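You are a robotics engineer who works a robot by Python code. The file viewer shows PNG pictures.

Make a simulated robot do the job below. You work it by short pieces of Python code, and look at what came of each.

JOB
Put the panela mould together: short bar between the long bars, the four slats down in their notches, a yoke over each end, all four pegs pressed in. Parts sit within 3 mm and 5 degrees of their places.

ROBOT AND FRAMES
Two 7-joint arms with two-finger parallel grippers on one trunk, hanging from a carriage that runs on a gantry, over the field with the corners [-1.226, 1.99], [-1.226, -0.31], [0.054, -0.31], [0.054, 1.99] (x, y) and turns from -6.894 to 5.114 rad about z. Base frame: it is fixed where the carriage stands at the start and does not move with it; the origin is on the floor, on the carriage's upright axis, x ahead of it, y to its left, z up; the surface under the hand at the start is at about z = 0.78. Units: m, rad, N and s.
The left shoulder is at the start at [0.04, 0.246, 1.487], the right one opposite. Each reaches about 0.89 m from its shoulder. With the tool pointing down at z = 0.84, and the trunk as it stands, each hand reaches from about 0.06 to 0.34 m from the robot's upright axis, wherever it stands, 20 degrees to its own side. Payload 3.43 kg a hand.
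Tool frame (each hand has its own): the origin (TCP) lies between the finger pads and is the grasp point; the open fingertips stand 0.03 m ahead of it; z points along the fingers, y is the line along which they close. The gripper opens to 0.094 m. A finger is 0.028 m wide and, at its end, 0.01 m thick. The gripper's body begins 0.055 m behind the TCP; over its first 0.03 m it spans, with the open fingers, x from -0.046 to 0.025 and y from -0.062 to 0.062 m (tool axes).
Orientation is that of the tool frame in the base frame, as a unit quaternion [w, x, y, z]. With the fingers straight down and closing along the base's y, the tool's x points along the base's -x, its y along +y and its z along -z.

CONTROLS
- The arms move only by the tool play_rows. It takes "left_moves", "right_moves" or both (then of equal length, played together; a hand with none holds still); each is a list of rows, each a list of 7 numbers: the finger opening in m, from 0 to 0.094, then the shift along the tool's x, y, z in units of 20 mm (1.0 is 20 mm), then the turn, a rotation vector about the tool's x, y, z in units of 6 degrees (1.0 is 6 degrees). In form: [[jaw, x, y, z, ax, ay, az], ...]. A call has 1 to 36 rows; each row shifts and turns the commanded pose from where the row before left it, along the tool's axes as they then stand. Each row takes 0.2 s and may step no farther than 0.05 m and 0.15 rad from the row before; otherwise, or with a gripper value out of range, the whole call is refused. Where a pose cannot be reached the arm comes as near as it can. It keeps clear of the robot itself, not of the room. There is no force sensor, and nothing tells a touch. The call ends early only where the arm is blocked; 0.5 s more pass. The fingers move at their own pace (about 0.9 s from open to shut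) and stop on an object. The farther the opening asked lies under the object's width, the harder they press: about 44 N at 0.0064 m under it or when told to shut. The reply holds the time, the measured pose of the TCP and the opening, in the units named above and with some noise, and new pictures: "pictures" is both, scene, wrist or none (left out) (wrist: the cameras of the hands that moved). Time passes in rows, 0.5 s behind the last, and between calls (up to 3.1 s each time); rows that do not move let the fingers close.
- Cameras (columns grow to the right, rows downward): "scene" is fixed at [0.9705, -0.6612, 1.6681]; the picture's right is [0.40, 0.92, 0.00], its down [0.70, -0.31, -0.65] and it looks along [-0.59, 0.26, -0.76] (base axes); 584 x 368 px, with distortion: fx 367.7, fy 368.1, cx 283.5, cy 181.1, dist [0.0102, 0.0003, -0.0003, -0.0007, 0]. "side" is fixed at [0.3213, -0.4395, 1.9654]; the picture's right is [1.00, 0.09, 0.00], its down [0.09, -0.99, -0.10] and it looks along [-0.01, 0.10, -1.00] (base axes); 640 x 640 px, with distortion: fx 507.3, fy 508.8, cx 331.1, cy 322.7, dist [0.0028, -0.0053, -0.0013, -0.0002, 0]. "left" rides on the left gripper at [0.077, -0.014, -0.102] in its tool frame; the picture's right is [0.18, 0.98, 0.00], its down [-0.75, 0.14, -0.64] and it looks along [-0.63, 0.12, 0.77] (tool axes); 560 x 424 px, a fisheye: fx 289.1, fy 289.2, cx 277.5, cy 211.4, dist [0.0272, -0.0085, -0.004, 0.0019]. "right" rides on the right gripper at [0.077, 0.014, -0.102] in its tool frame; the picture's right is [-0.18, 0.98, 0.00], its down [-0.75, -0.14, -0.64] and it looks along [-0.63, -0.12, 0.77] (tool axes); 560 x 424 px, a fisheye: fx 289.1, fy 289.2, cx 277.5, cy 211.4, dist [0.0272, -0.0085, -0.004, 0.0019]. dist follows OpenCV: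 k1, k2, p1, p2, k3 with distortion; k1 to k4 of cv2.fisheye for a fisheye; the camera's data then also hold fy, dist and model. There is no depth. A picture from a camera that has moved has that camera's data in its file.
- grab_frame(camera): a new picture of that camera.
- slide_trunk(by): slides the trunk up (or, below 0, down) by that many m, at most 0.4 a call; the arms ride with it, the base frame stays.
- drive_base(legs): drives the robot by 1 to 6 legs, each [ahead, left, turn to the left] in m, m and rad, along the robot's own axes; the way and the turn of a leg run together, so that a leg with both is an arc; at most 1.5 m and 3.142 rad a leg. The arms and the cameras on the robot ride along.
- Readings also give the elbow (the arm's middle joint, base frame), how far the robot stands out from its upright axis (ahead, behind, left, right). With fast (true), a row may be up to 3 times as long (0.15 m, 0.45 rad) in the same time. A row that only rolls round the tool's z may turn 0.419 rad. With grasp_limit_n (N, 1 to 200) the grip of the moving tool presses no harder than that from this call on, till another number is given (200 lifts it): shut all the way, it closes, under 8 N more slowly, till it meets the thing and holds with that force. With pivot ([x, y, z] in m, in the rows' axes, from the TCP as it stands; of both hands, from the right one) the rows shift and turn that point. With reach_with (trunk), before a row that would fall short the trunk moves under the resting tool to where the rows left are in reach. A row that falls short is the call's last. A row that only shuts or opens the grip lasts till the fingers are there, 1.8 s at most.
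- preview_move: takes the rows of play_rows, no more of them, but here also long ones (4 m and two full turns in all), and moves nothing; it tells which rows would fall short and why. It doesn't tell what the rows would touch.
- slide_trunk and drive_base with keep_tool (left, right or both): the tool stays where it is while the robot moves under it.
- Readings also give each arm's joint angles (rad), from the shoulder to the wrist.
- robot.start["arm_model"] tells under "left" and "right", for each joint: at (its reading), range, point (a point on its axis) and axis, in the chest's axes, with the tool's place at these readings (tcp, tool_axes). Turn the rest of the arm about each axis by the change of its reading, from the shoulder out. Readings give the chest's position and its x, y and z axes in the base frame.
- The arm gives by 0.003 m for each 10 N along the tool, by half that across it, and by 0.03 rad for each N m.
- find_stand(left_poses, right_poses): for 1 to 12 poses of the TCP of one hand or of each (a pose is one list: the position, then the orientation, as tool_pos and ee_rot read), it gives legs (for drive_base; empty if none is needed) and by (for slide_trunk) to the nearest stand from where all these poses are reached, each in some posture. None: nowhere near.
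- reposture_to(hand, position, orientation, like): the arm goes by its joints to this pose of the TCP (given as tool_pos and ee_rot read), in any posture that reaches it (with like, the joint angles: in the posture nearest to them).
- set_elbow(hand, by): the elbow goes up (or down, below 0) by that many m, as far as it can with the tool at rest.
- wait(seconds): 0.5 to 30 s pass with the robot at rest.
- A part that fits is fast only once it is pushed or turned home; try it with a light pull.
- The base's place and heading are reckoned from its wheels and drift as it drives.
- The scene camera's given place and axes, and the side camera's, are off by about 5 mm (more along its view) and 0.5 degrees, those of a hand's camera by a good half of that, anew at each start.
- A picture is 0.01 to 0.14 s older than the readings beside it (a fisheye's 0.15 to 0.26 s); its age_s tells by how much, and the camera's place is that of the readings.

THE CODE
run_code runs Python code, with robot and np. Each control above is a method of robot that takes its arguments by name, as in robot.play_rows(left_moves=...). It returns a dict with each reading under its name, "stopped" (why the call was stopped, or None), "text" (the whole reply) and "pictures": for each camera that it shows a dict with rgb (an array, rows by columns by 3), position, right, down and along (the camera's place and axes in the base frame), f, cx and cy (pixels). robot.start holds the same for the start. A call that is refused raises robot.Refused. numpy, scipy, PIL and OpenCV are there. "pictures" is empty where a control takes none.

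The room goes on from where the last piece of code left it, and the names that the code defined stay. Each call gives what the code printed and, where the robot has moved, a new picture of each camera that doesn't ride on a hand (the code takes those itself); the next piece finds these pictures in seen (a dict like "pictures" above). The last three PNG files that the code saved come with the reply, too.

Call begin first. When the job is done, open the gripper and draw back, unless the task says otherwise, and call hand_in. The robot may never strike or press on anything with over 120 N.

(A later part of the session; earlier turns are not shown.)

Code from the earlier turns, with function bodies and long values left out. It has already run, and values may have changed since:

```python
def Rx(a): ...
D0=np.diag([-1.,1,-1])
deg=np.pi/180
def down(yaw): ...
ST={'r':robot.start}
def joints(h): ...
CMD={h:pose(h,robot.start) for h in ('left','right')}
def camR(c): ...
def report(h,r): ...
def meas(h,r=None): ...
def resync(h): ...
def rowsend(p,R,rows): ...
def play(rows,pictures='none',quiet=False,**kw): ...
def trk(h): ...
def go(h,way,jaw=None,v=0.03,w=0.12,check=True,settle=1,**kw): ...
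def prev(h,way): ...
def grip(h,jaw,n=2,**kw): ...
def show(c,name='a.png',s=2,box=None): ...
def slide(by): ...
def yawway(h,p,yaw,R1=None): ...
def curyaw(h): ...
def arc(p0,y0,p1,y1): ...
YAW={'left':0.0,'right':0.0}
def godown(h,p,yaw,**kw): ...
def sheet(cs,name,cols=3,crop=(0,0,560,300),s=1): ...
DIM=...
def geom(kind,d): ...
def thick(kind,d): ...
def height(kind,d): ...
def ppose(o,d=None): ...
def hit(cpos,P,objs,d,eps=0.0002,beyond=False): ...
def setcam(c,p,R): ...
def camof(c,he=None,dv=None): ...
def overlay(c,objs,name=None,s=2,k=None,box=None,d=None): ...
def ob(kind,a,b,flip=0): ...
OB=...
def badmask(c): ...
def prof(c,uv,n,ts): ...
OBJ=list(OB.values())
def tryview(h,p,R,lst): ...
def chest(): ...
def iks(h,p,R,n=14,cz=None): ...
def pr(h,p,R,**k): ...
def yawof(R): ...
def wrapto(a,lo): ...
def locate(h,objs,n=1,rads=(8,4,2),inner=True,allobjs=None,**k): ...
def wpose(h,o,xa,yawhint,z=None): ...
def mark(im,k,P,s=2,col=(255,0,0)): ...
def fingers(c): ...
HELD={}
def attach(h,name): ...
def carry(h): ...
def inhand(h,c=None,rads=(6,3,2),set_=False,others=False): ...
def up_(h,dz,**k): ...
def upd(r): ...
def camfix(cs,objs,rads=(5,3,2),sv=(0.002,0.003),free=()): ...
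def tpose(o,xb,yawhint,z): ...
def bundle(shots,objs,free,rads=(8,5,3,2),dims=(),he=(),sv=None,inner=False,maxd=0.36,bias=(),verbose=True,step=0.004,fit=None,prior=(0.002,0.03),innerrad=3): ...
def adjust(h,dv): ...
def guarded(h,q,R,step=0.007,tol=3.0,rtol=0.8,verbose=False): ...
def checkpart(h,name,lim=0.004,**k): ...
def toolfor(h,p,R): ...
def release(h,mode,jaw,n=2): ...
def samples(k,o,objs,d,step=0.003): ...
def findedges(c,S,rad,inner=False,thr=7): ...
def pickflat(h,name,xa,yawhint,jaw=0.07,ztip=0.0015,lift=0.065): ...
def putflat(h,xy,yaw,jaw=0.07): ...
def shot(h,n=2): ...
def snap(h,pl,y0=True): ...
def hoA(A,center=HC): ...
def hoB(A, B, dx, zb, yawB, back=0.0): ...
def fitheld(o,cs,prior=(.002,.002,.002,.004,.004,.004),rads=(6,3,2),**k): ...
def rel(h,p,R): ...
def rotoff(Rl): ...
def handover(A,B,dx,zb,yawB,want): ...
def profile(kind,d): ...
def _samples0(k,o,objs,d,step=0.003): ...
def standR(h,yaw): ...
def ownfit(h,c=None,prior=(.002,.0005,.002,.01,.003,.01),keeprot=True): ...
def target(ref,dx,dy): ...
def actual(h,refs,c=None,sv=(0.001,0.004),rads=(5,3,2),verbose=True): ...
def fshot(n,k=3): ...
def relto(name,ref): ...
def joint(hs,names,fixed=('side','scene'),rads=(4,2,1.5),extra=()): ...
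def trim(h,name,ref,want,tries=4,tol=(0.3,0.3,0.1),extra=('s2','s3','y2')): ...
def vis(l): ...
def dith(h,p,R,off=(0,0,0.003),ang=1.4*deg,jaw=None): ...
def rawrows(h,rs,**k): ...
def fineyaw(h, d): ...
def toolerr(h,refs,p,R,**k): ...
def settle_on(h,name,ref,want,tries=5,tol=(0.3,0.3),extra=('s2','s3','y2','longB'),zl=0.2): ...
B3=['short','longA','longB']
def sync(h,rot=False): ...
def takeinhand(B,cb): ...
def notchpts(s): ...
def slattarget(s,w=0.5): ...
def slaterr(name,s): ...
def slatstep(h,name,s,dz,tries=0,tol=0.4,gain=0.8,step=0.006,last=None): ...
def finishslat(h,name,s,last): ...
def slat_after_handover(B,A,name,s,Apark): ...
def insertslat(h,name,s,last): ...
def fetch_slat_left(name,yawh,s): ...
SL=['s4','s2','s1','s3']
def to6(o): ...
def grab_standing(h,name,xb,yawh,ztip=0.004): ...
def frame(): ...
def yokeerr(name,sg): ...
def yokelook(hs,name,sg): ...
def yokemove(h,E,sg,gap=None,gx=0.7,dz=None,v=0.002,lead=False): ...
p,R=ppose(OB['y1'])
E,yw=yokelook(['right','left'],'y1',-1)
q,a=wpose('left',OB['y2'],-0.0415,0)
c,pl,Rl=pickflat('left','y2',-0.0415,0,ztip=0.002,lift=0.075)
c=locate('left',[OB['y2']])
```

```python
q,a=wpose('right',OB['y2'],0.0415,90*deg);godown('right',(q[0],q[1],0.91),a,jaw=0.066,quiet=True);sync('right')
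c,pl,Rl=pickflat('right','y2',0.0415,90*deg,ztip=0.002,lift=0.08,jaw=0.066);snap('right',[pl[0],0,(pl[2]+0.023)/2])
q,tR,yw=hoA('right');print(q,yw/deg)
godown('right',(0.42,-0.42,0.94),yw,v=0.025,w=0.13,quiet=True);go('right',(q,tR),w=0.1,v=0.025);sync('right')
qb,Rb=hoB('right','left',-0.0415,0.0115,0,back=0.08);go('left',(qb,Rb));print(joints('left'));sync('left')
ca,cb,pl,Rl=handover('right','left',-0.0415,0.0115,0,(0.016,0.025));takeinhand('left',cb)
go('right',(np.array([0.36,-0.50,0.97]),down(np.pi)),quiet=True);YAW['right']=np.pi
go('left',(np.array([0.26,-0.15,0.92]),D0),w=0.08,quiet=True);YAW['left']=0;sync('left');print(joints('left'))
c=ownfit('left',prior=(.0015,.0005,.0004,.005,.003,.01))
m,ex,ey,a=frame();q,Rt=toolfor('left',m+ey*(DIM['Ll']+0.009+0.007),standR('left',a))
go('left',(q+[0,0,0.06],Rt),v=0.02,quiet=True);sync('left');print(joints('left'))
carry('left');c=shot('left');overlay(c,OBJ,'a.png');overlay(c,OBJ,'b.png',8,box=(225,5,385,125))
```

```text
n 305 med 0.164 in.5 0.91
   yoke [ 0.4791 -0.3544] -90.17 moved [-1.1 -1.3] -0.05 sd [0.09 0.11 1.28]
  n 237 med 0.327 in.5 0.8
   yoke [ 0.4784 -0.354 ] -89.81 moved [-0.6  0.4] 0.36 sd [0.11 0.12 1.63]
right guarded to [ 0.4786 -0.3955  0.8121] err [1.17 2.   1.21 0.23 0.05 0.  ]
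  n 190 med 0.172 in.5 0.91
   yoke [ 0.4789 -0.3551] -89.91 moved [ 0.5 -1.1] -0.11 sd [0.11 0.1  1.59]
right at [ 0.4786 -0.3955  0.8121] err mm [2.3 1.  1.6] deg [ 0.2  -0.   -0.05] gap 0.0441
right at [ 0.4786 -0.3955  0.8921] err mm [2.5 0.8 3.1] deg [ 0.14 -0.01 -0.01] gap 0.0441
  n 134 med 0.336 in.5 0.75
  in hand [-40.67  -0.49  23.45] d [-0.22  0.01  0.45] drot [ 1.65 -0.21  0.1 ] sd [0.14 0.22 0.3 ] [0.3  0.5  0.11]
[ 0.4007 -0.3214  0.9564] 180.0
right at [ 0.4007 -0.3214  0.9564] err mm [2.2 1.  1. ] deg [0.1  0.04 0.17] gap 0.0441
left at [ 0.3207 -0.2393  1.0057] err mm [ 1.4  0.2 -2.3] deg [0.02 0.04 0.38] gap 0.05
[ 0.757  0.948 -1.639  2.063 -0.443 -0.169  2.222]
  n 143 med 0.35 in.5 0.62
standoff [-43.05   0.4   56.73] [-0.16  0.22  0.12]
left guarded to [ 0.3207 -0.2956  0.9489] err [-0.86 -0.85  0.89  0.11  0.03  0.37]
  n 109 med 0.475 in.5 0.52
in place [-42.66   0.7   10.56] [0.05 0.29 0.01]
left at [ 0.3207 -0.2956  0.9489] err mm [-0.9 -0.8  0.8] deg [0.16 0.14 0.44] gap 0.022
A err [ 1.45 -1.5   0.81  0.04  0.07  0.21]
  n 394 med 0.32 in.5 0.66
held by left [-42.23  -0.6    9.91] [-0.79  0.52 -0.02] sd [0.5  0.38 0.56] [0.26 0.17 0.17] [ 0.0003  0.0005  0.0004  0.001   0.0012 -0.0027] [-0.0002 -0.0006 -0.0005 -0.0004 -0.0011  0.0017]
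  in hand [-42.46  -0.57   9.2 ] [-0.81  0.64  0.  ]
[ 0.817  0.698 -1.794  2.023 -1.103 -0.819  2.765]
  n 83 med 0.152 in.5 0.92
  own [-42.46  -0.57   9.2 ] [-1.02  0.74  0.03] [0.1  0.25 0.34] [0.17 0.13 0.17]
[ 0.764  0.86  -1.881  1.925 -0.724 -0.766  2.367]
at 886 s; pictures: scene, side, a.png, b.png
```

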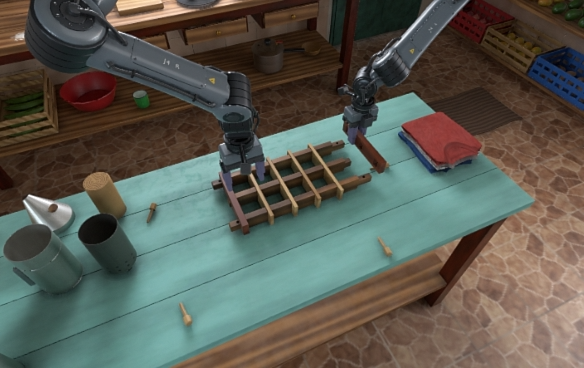

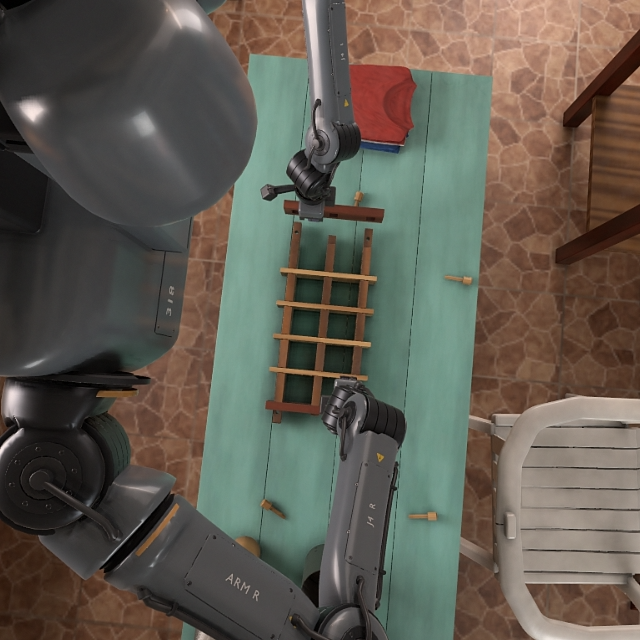

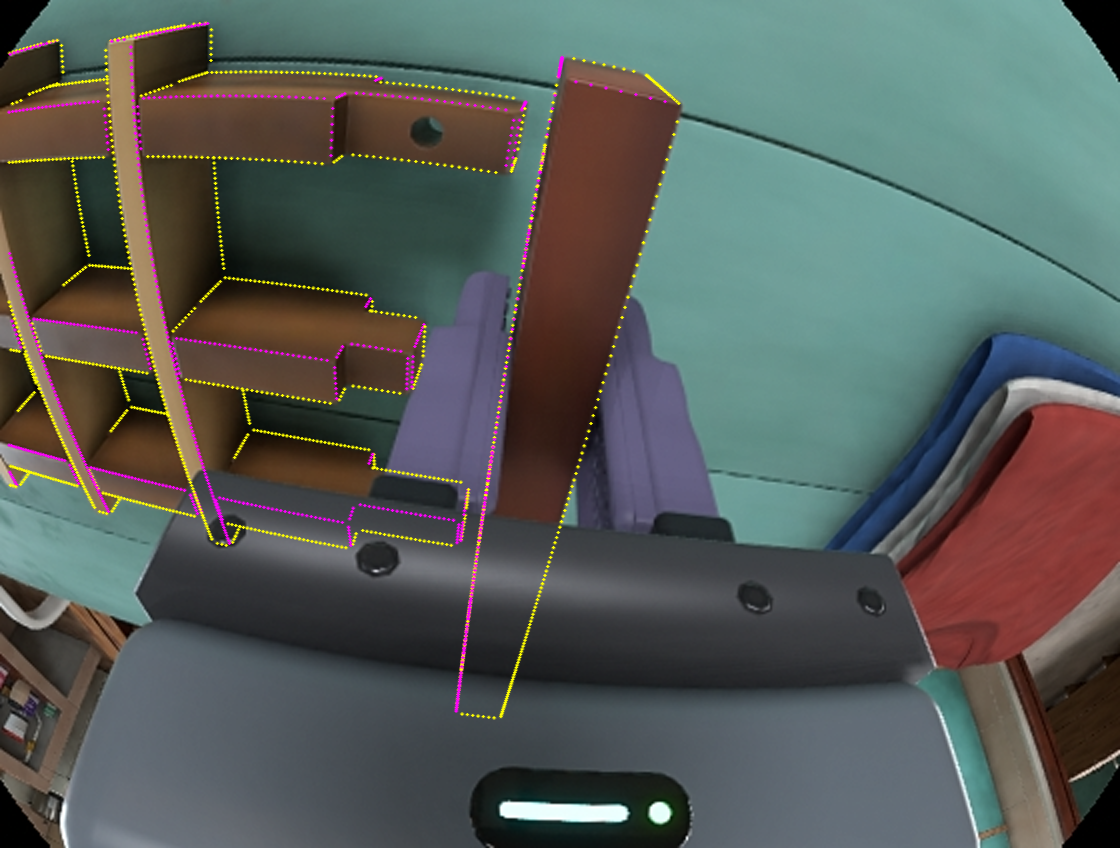

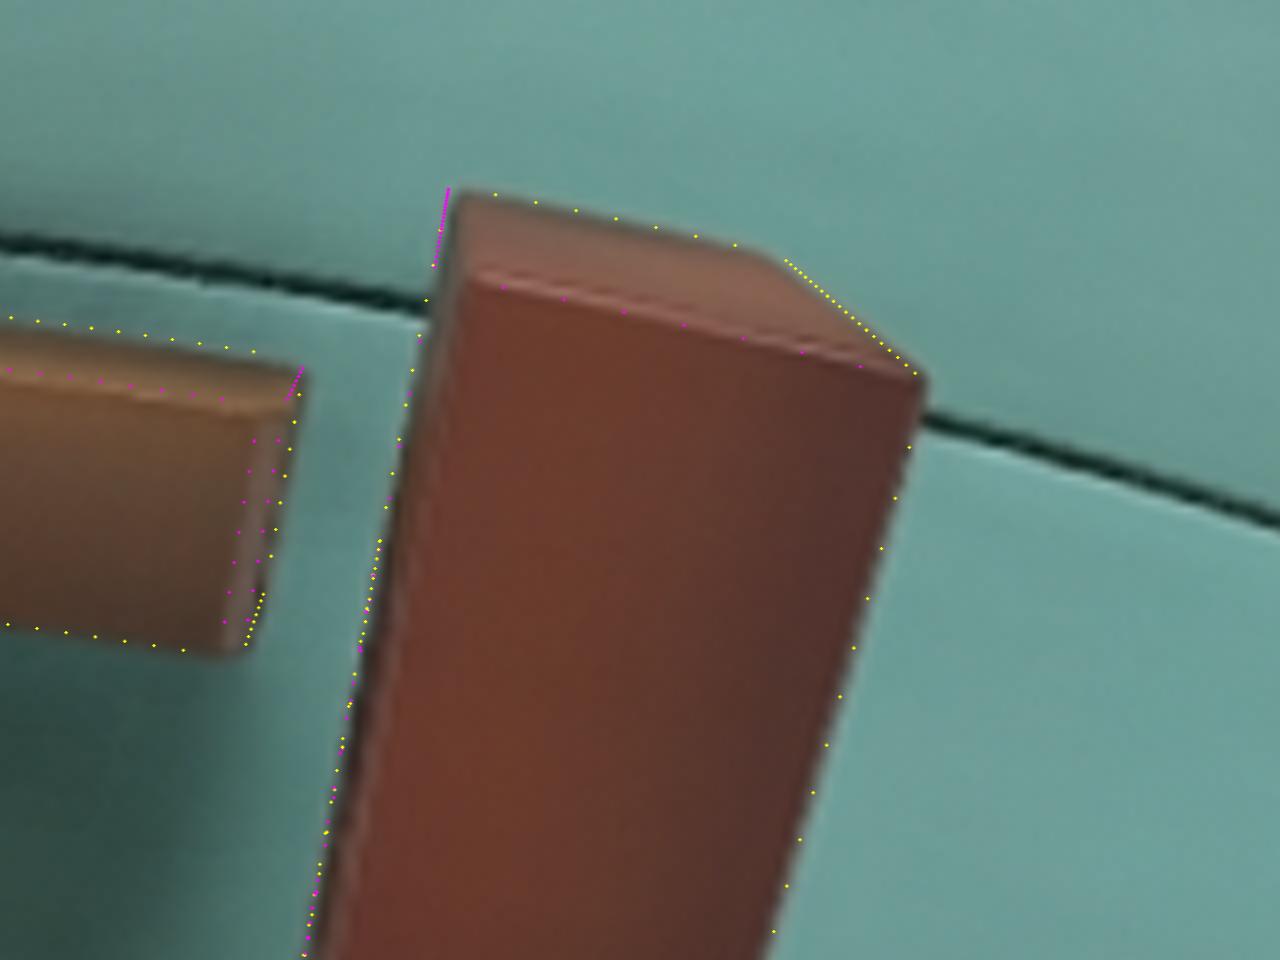

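```python
HELD['left'].update(p=np.array([-0.0424,0,0.0118]),R=np.round(HELD['left']['R']))
c=ownfit('left',c,prior=(.001,.0002,.0005,.003,.003,.005))
HELD['left'].update(R=np.round(HELD['left']['R']))
q,Rt=toolfor('left',m+ey*(DIM['Ll']+0.009+0.006),standR('left',a))
go('left',(q+[0,0,0.03],Rt),v=0.015,quiet=True);sync('left');guarded('left',q+[0,0,0.004],Rt,step=0.01)
Ro=Rx(30*deg)@down(100*deg);po=np.array([0.385,-0.225,0.89])
godown('right',(0.385,-0.36,0.92),100*deg,jaw=0.094,quiet=True);print(prev('right',(po,Ro)))
go('right',(po,Ro),v=0.015);sync('right');print(joints('right'))
cs=joint(['left','right'],['y2']+B3+SL,extra=['y1']);E,yw=yokeerr('y2',1);overlay(cs[0],OBJ,'a.png');overlay(cs[1],OBJ,'b.png');overlay(cs[0],OBJ,'c.png',8,box=(205,5,365,125));print([np.round(c['dv'],4) for c in cs])
```

```text
n 46 med 0.138 in.5 0.85
  own [-42.35  -0.03  11.72] [0.01 0.06 0.03] [0.14 0.18 0.45] [0.15 0.15 0.13]
left guarded to [ 0.2577 -0.0916  0.8183] err [ 0.13 -0.05  0.36  0.19 -0.05  0.18]
every row is in reach
right at [ 0.385 -0.225  0.89 ] err mm [-1.   1.8 -1.9] deg [-0.19  0.16  0.24] gap 0.0938
[ 0.888  0.251 -1.826  1.419 -0.548 -0.284  0.702]
  n 4524 med 0.199 in.5 0.79
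  yoke dx [-0.16 -0.15 -0.37] gap [53.08 53.24 52.46] dz [4.24 4.21 4.18] yaw -0.05 roll 0.11 frame [ 299.6 -336. ] -0.17
[array([-0.    ,  0.0003,  0.0005,  0.0006, -0.0008,  0.0015]), array([ 0.0001, -0.0015,  0.0004, -0.0003,  0.0035,  0.0028]), array([-0.    , -0.    , -0.0002, -0.0001, -0.    , -0.0014]), array([ 0.0001, -0.0001, -0.    , -0.0007, -0.    , -0.0004])]
at 896 s; pictures: scene, side, a.png, b.png, c.png
```

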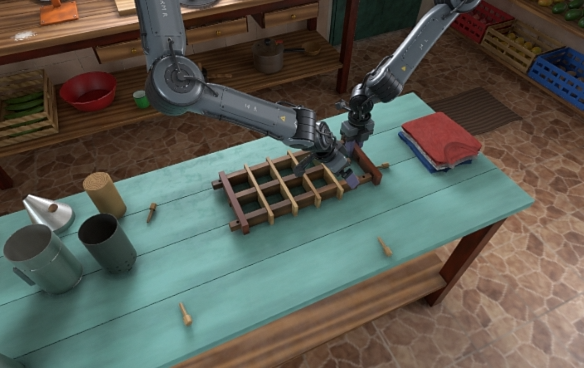

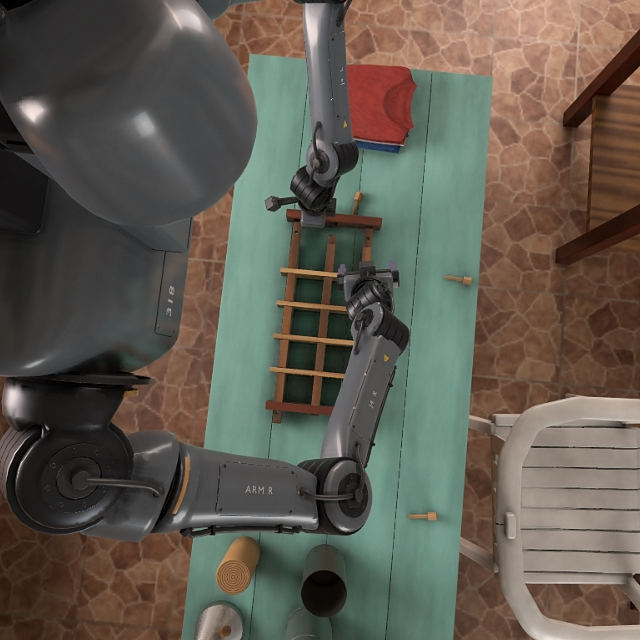

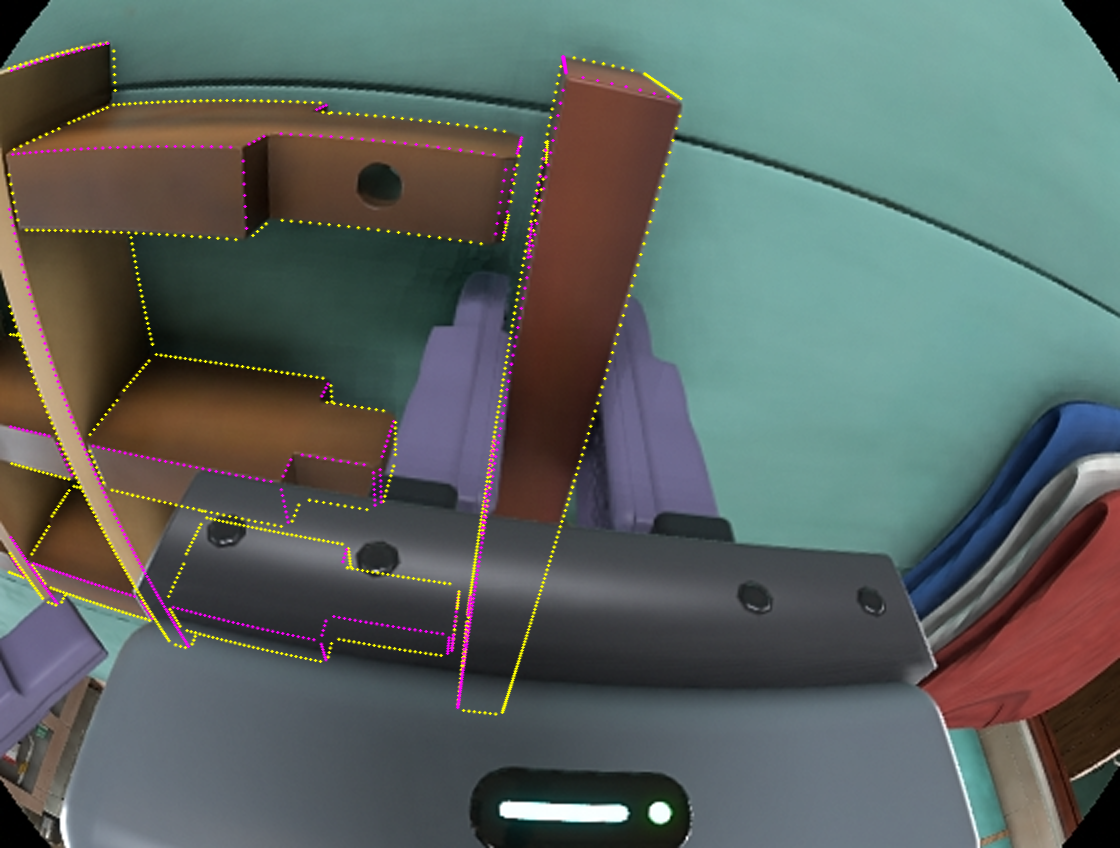

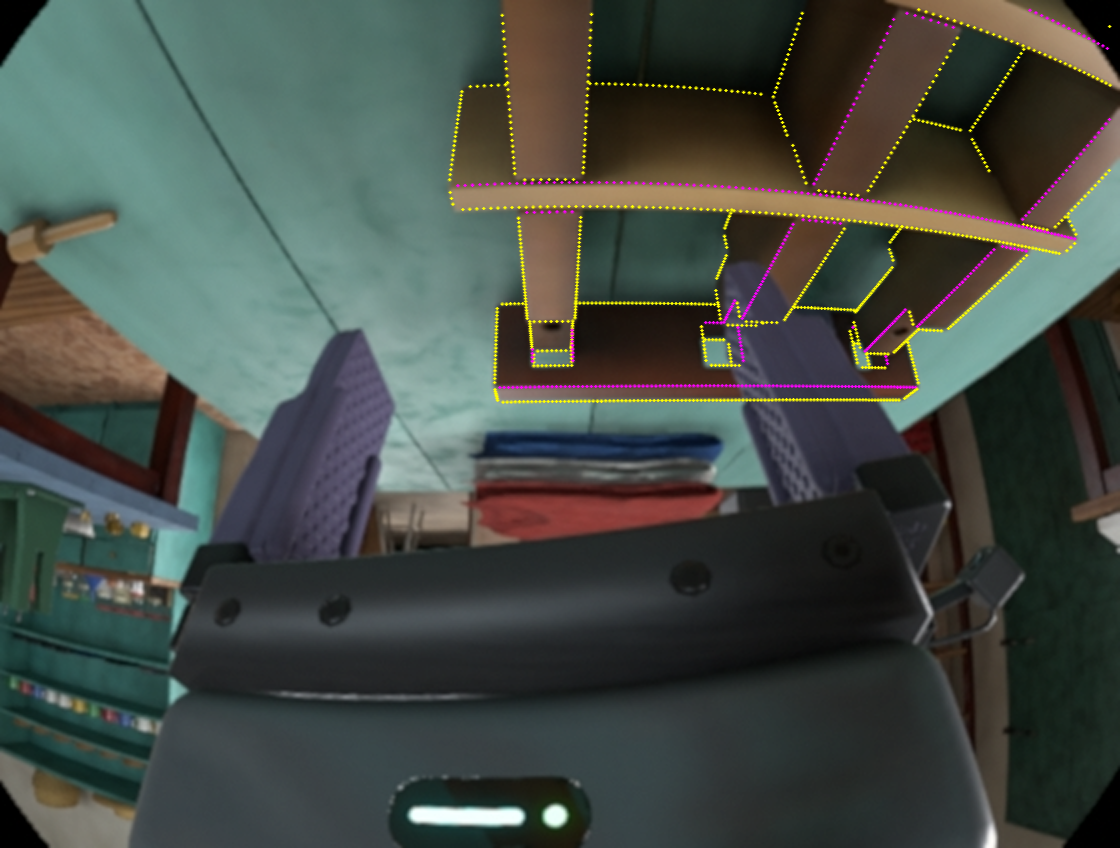

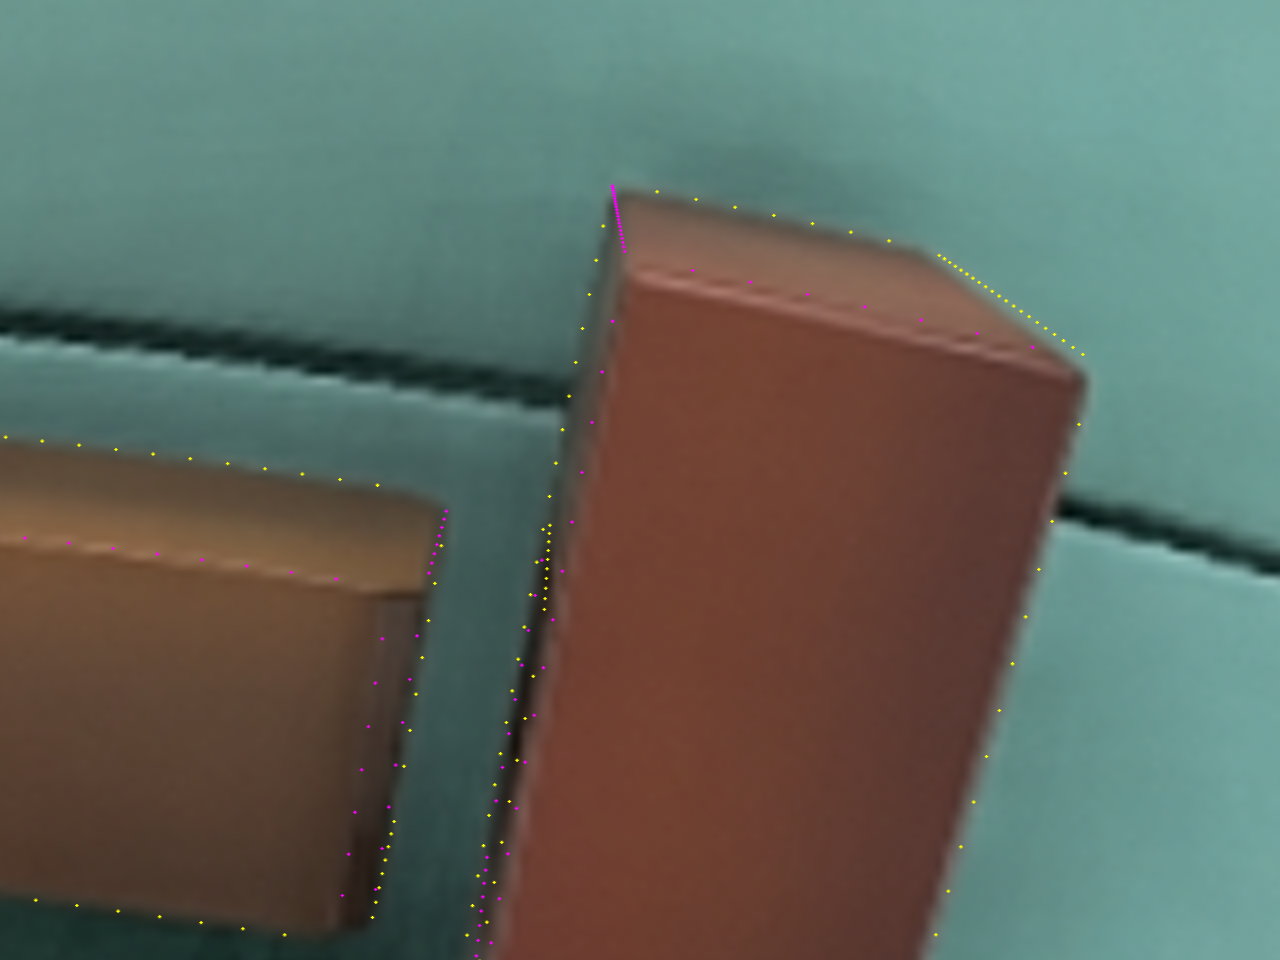

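```python
takeinhand('left',cs[0]);HS=['left','right']
yokemove('left',E,1,gap=52.3,dz=-E[1,2]-0.5,v=0.004);E,yw=yokelook(HS,'y2',1)
yokemove('left',E,1,gap=49.8,v=0.004);E,yw=yokelook(HS,'y2',1)
for i in range(4):
    if abs(E[:,0].max()+E[:,0].min())/2<0.35 and E[1,2]<0.2:break
    yokemove('left',E,1,gap=52.5,v=0.004,dz=min(0,-E[1,2]-0.2));go('left',(CMD['left'][0]-ey*0.0027,CMD['left'][1]),quiet=True);E,yw=yokelook(HS,'y2',1)
yokemove('left',E,1,gap=44,v=0.003,gx=0.5);E,yw=yokelook(HS,'y2',1)
overlay(ST['cs'][0],OBJ,'a.png');overlay(ST['cs'][1],OBJ,'b.png',5,box=(230,120,480,230))
```

```text
in hand [-42.28  -0.23  12.04] [0.14 0.06 0.19]
  trk [ 0.59  0.35  0.91  0.13 -0.21  0.26]
  n 4488 med 0.192 in.5 0.78
  yoke dx [0.73 0.87 0.68] gap [51.86 52.16 51.5 ] dz [0.11 0.15 0.19] yaw 0.01 roll 0.21 frame [ 299.3 -335.9] -0.14
  trk [ 0.28 -0.73  0.71  0.1  -0.26  0.3 ]
  n 4463 med 0.181 in.5 0.78
  yoke dx [-0.16 -0.02 -0.14] gap [49.97 50.05 49.41] dz [0.04 0.13 0.22] yaw -0.06 roll 0.2 frame [ 299.3 -335.9] -0.15
  trk [ 0.99 -0.29  1.1   0.1  -0.23  0.33]
  n 4414 med 0.182 in.5 0.81
  yoke dx [ 0.33  0.53 -0.03] gap [44.54 44.   43.21] dz [0.03 0.11 0.19] yaw -0.12 roll 0.13 frame [ 299.2 -336.1] -0.17
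at 900 s; pictures: scene, side, a.png, b.png
```

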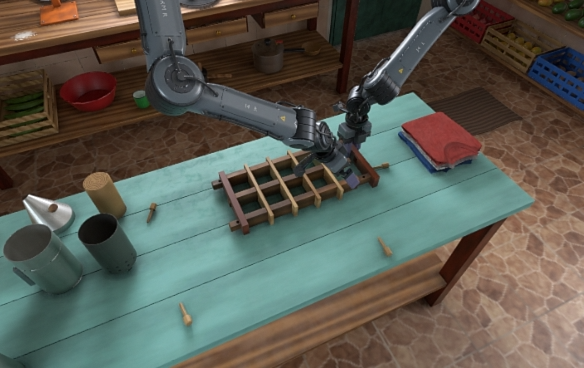

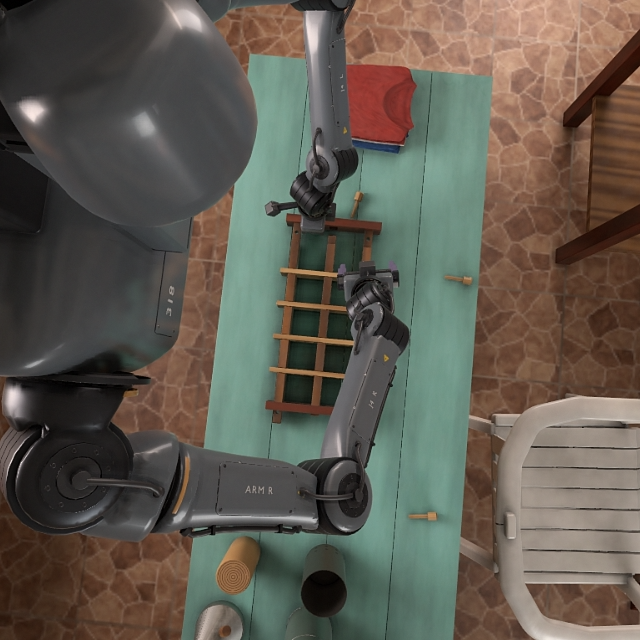

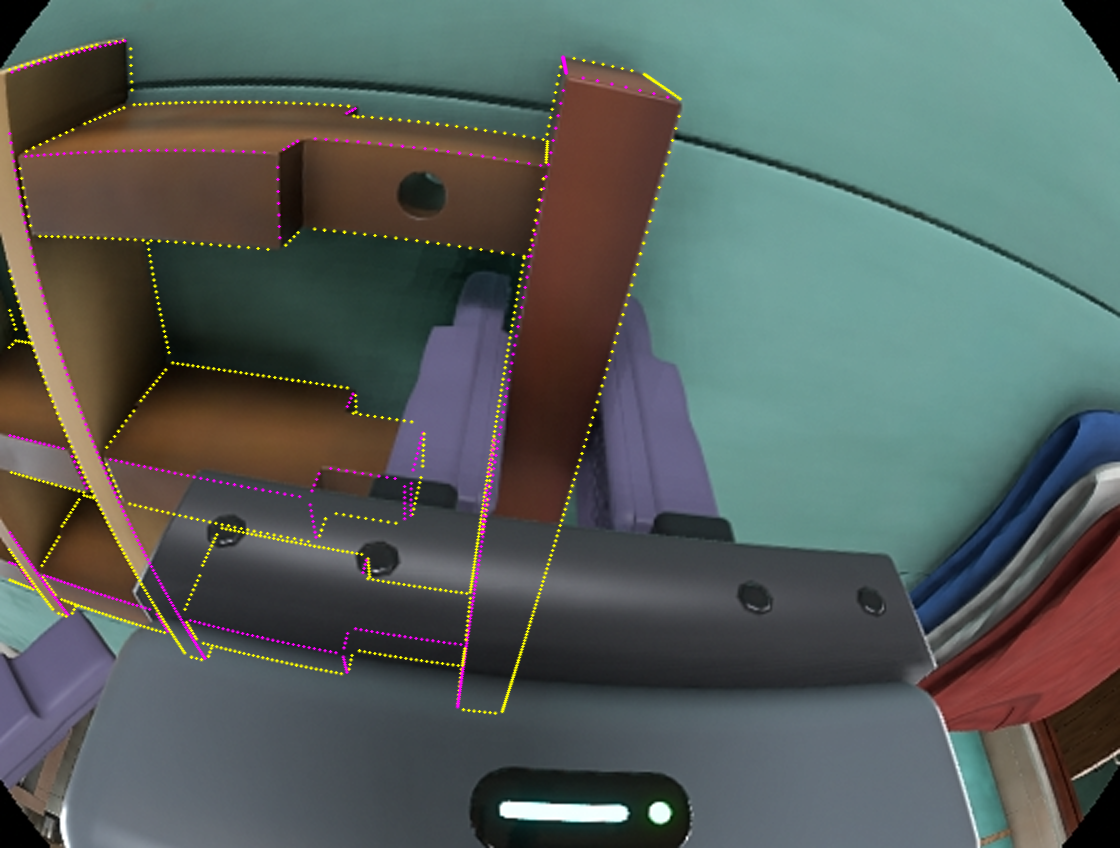

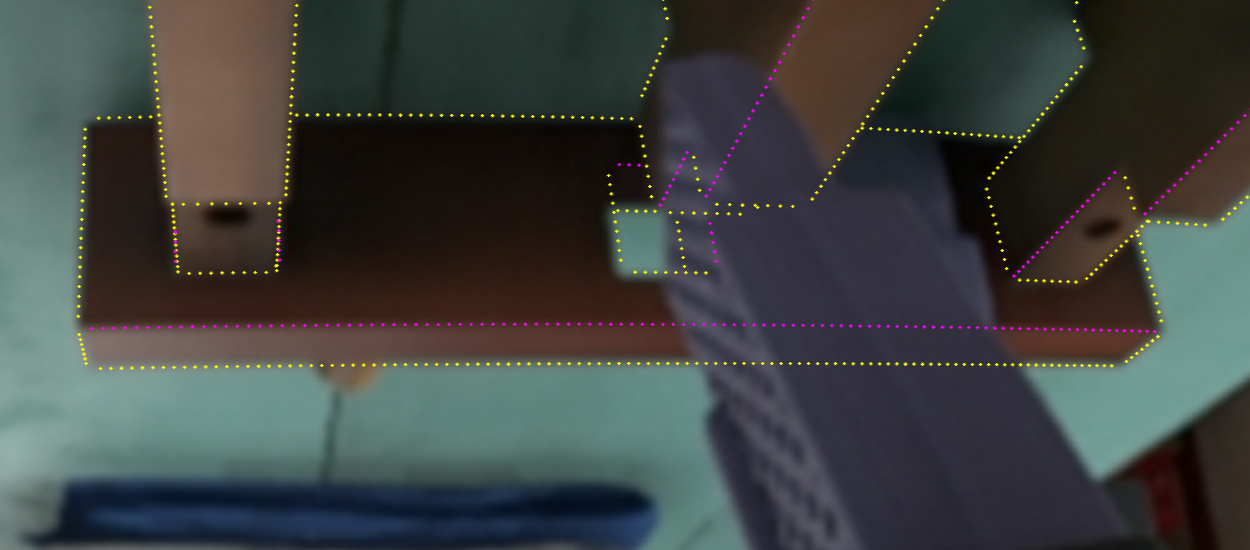

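```python
go('right',(np.array([0.40,-0.265,0.895]),CMD['right'][1]),v=0.015,quiet=True);sync('right')
for g in (35,26,20,10,2,-1.2):
    m0=frame()[0];yokemove('left',E,1,gap=g,v=0.003,gx=0.5,dz=-min(max(E[1,2]+0.2,0),0.5));E,yw=yokelook(HS,'y2',1)
    if np.linalg.norm(frame()[0]-m0)>0.002 or (g>0 and abs(E[:,1].mean()-g)>2):print('frame moved or yoke lagging');break
overlay(ST['cs'][1],OBJ,'b.png');overlay(ST['cs'][0],OBJ,'a.png')
```

```text
trk [-0.21 -0.32  0.77  0.09 -0.18  0.24]
  n 4652 med 0.176 in.5 0.81
  yoke dx [ 0.31  0.69 -0.38] gap [35.81 35.54 34.65] dz [0.16 0.24 0.31] yaw -0.04 roll 0.06 frame [ 299.3 -336.2] -0.19
  trk [ 0.53  1.38  1.71  0.24 -0.13  0.3 ]
  n 4577 med 0.181 in.5 0.81
  yoke dx [ 0.08  0.46 -0.62] gap [27.18 27.07 26.16] dz [-0.14  0.02  0.18] yaw 0.01 roll 0.05 frame [ 299.3 -336.4] -0.2
  trk [ 1.46  0.87  1.28  0.17 -0.03  0.25]
  n 4543 med 0.174 in.5 0.81
  yoke dx [ 0.35  0.41 -0.44] gap [20.1  19.78 18.95] dz [-0.13 -0.02  0.09] yaw -0.02 roll 0.15 frame [ 299.3 -336.4] -0.18
  trk [0.9  0.53 1.84 0.11 0.07 0.17]
  n 4464 med 0.171 in.5 0.81
  yoke dx [-0.72 -0.3  -0.8 ] gap [10.65 10.57  9.54] dz [-0.62 -0.44 -0.25] yaw -0.02 roll 0.11 frame [ 299.3 -336.4] -0.19
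  trk [0.03 0.32 1.75 0.16 0.16 0.18]
  n 4402 med 0.166 in.5 0.79
  yoke dx [-0.34 -0.08 -0.5 ] gap [2.57 2.34 1.51] dz [-0.32 -0.63 -0.95] yaw 0.02 roll 0.17 frame [ 299.4 -336.5] -0.2
  trk [0.27 1.78 1.27 0.24 0.24 0.29]
  n 4393 med 0.184 in.5 0.81
  yoke dx [0.67 0.74 0.41] gap [-0.22 -0.31 -0.44] dz [-0.3  -0.4  -0.51] yaw 0.16 roll 0.17 frame [ 299.3 -336.7] -0.21
at 911 s; pictures: scene, side, b.png, a.png
```

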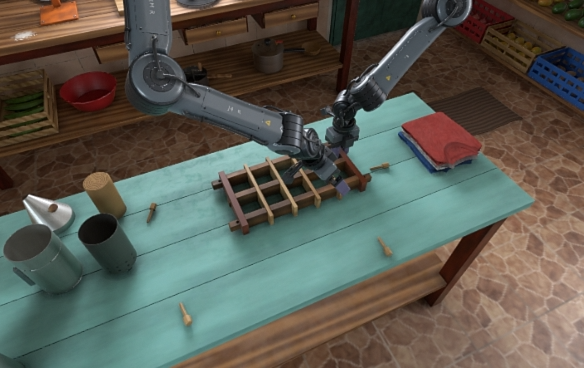

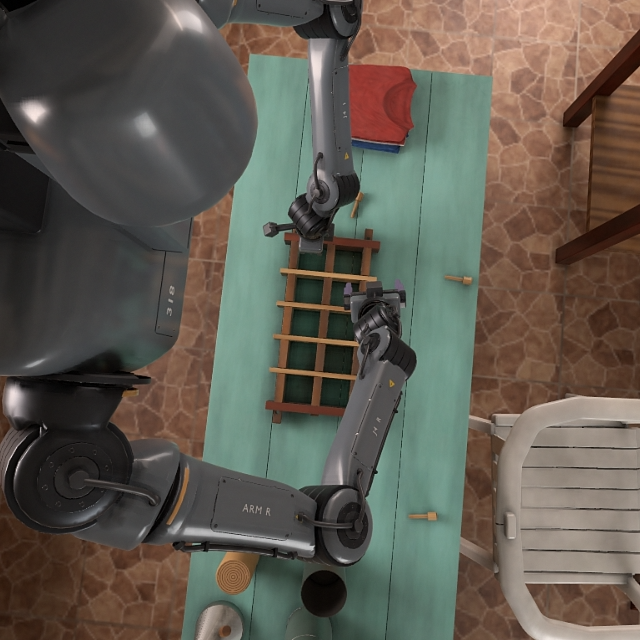

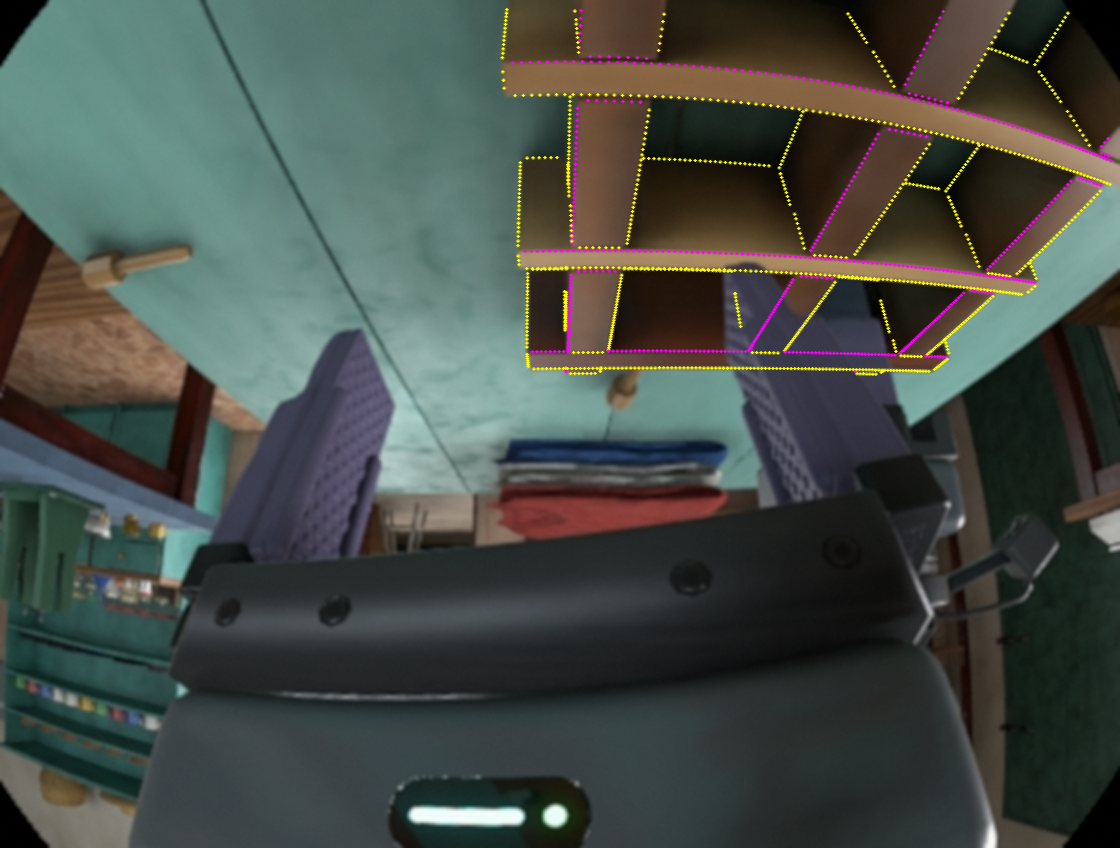

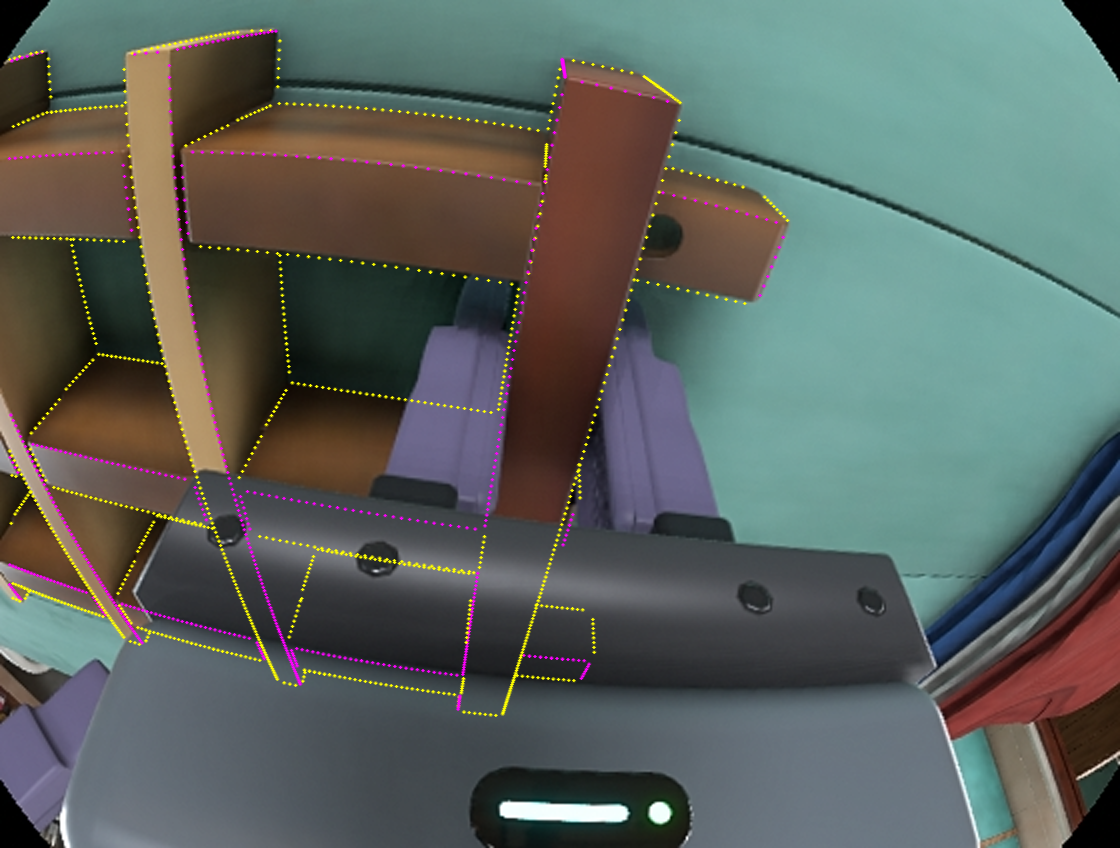

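```python
p,R=ppose(OB['y2']);release('left','stand',0.036);OB['y2']['v']=np.array([p[0],p[1],np.arctan2(R[1,0],R[0,0])])
sync('left');guarded('left',CMD['left'][0]+[0,0,0.012],CMD['left'][1],step=0.012);up_('left',0.055,v=0.015,quiet=True);sync('left')
go('right',(np.array([0.40,-0.45,0.93]),down(100*deg)),quiet=True);YAW['right']=100*deg
cs=[]
godown('left',(0.26,-0.15,0.885),-90*deg,jaw=0.094,quiet=True)
for p,yw in(((0.225,-0.17,0.865),-90),((0.39,-0.17,0.865),-90),((0.345,-0.07,0.84),-90),((0.37,-0.04,0.835),0),((0.31,-0.04,0.835),-180)):
    godown('left',(p[0],p[1],0.87),yw*deg,quiet=True);godown('left',p,yw*deg,quiet=True);sync('left');cs.append(shot('left'));up_('left',0.87-p[2],quiet=True)
godown('left',(0.33,-0.04,0.93),-90*deg,quiet=True)
for p,yw in(((0.39,-0.50,0.865),90),((0.225,-0.50,0.865),90),((0.22,-0.70,0.86),90)):
    godown('right',(p[0],p[1],0.88),yw*deg,quiet=True);godown('right',p,yw*deg,quiet=True);sync('right');cs.append(shot('right'))
up_('right',0.05,quiet=True);godown('right',(0.30,-0.62,0.93),90*deg,quiet=True)
ALL=B3+SL+['y1','y2']
cs+=[fshot('side'),fshot('scene')]
bundle(cs,OBJ,[OB[k] for k in ALL],rads=(4,2,1.5),sv=(0.001,0.004),inner=True,step=0.004)
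yokeerr('y1',-1);yokeerr('y2',1)
for c in cs:print(c['h'],np.round(c['dv'][:3]*1000,2),np.round(c['dv'][3:]/deg,2))
SURV=cs
sheet([cs[0],cs[1],cs[5],cs[6]],'a.png',2,crop=(200,0,400,130),s=3.5);sheet([cs[2],cs[3],cs[4],cs[7]],'b.png',2,crop=(130,0,430,200),s=2.5)
```

```text
left at [ 0.2575 -0.1464  0.8125] err mm [ 1.  -0.1  0.5] deg [0.11 0.17 0.22] gap 0.036
left guarded to [ 0.2585 -0.1465  0.825 ] err [ 0.11 -0.79 -0.3   0.1   0.11  0.23]
right at [ 0.39 -0.5   0.88] err mm [ 1.9 -3.   0.5] deg [-0.03  0.16  0.1 ] gap 0.0938
  n 5788 med 0.175 in.5 0.82
  yoke dx [-0.04 -0.06 -0.14] gap [ 0.24  0.02 -0.06] dz [0. 0. 0.] yaw 0.19 roll -0.0 frame [ 300.  -336.9] -0.17
  yoke dx [0.56 0.58 0.46] gap [-0.44 -0.23 -0.17] dz [0. 0. 0.] yaw 0.18 roll 0.0 frame [ 300.  -336.9] -0.17
left [-0.66  0.53  0.84] [ 0.06 -0.13  0.12]
left [-0.45  0.75  0.51] [-0.   -0.09  0.16]
left [-0.23 -0.47  0.19] [ 0.05 -0.07 -0.  ]
left [ 0.8  -0.98  1.18] [0.07 0.06 0.02]
left [ 0.39 -0.7   1.55] [ 0.03 -0.01  0.09]
right [-0.57  0.82 -0.15] [0.26 0.23 0.07]
right [-1.58  1.13 -0.76] [-0.01  0.07  0.11]
right [0. 0. 0.] [0. 0. 0.]
side [-0.01  0.18 -0.3 ] [-0.02 -0.02 -0.03]
scene [ 0.75 -0.43  0.41] [-0.02 -0.01  0.  ]
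at 958 s; pictures: scene, side, a.png, b.png
```

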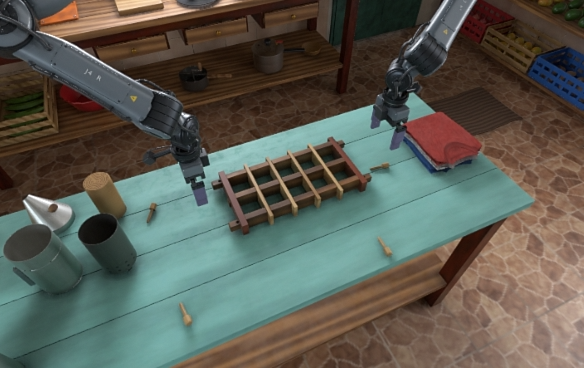

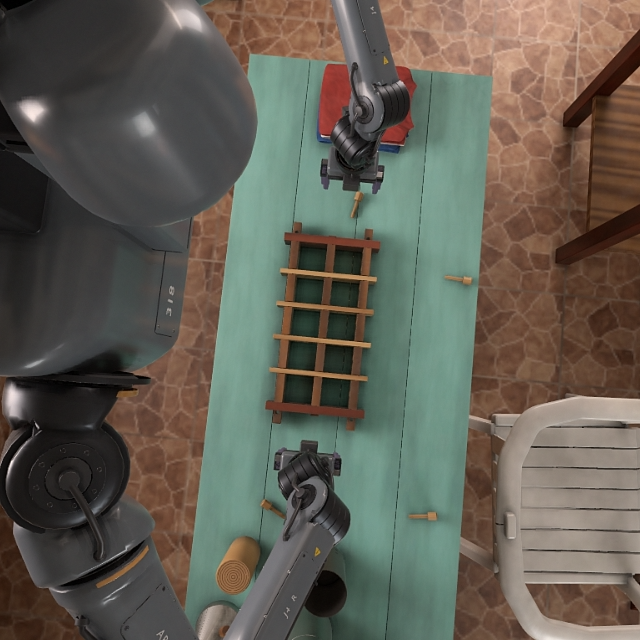

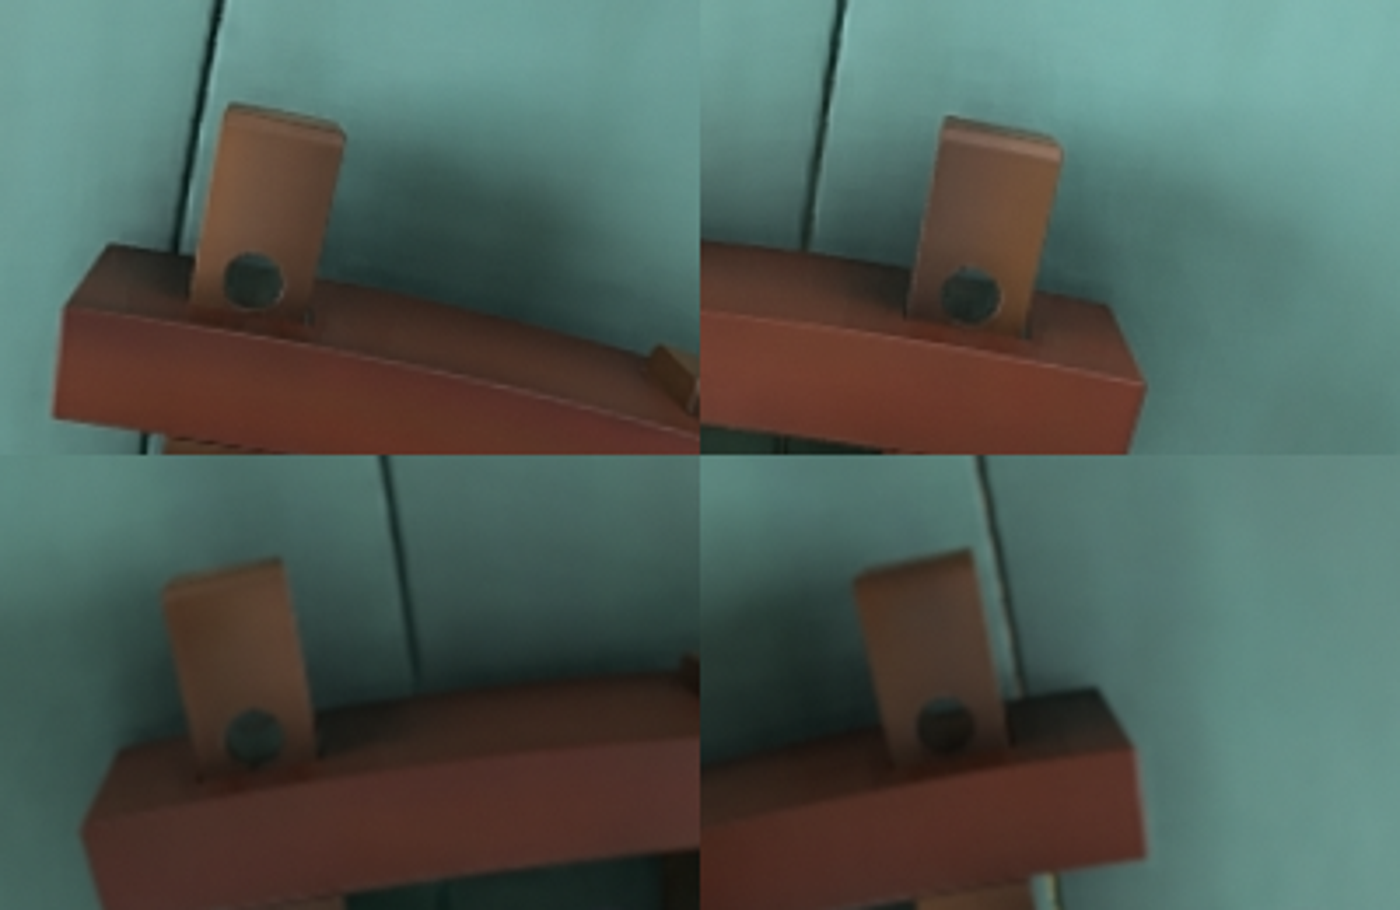

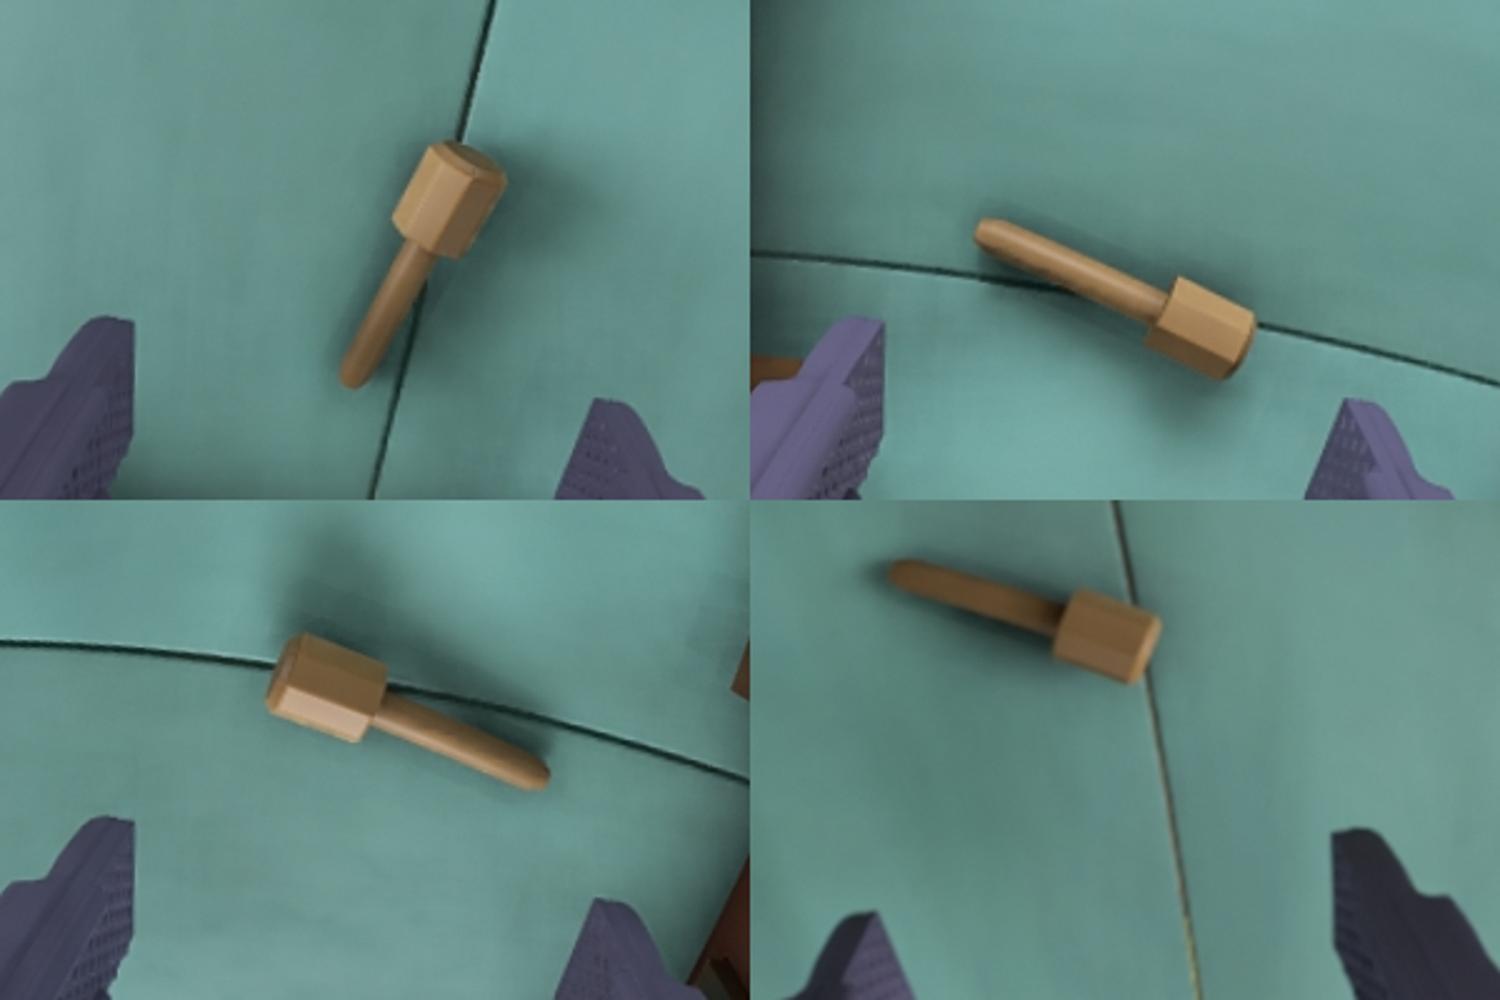

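```python
import inspect
sheet([SURV[i] for i in (2,3,4,7)],'a.png',cols=2,crop=(0,0,560,424),s=1.3)
sheet([SURV[i] for i in (0,1,5,6)],'b.png',cols=2,crop=(0,0,560,424),s=1.3)
show(SURV[8],'c.png',s=2)
```

```text
at 958 s; pictures: a.png, b.png, c.png
```

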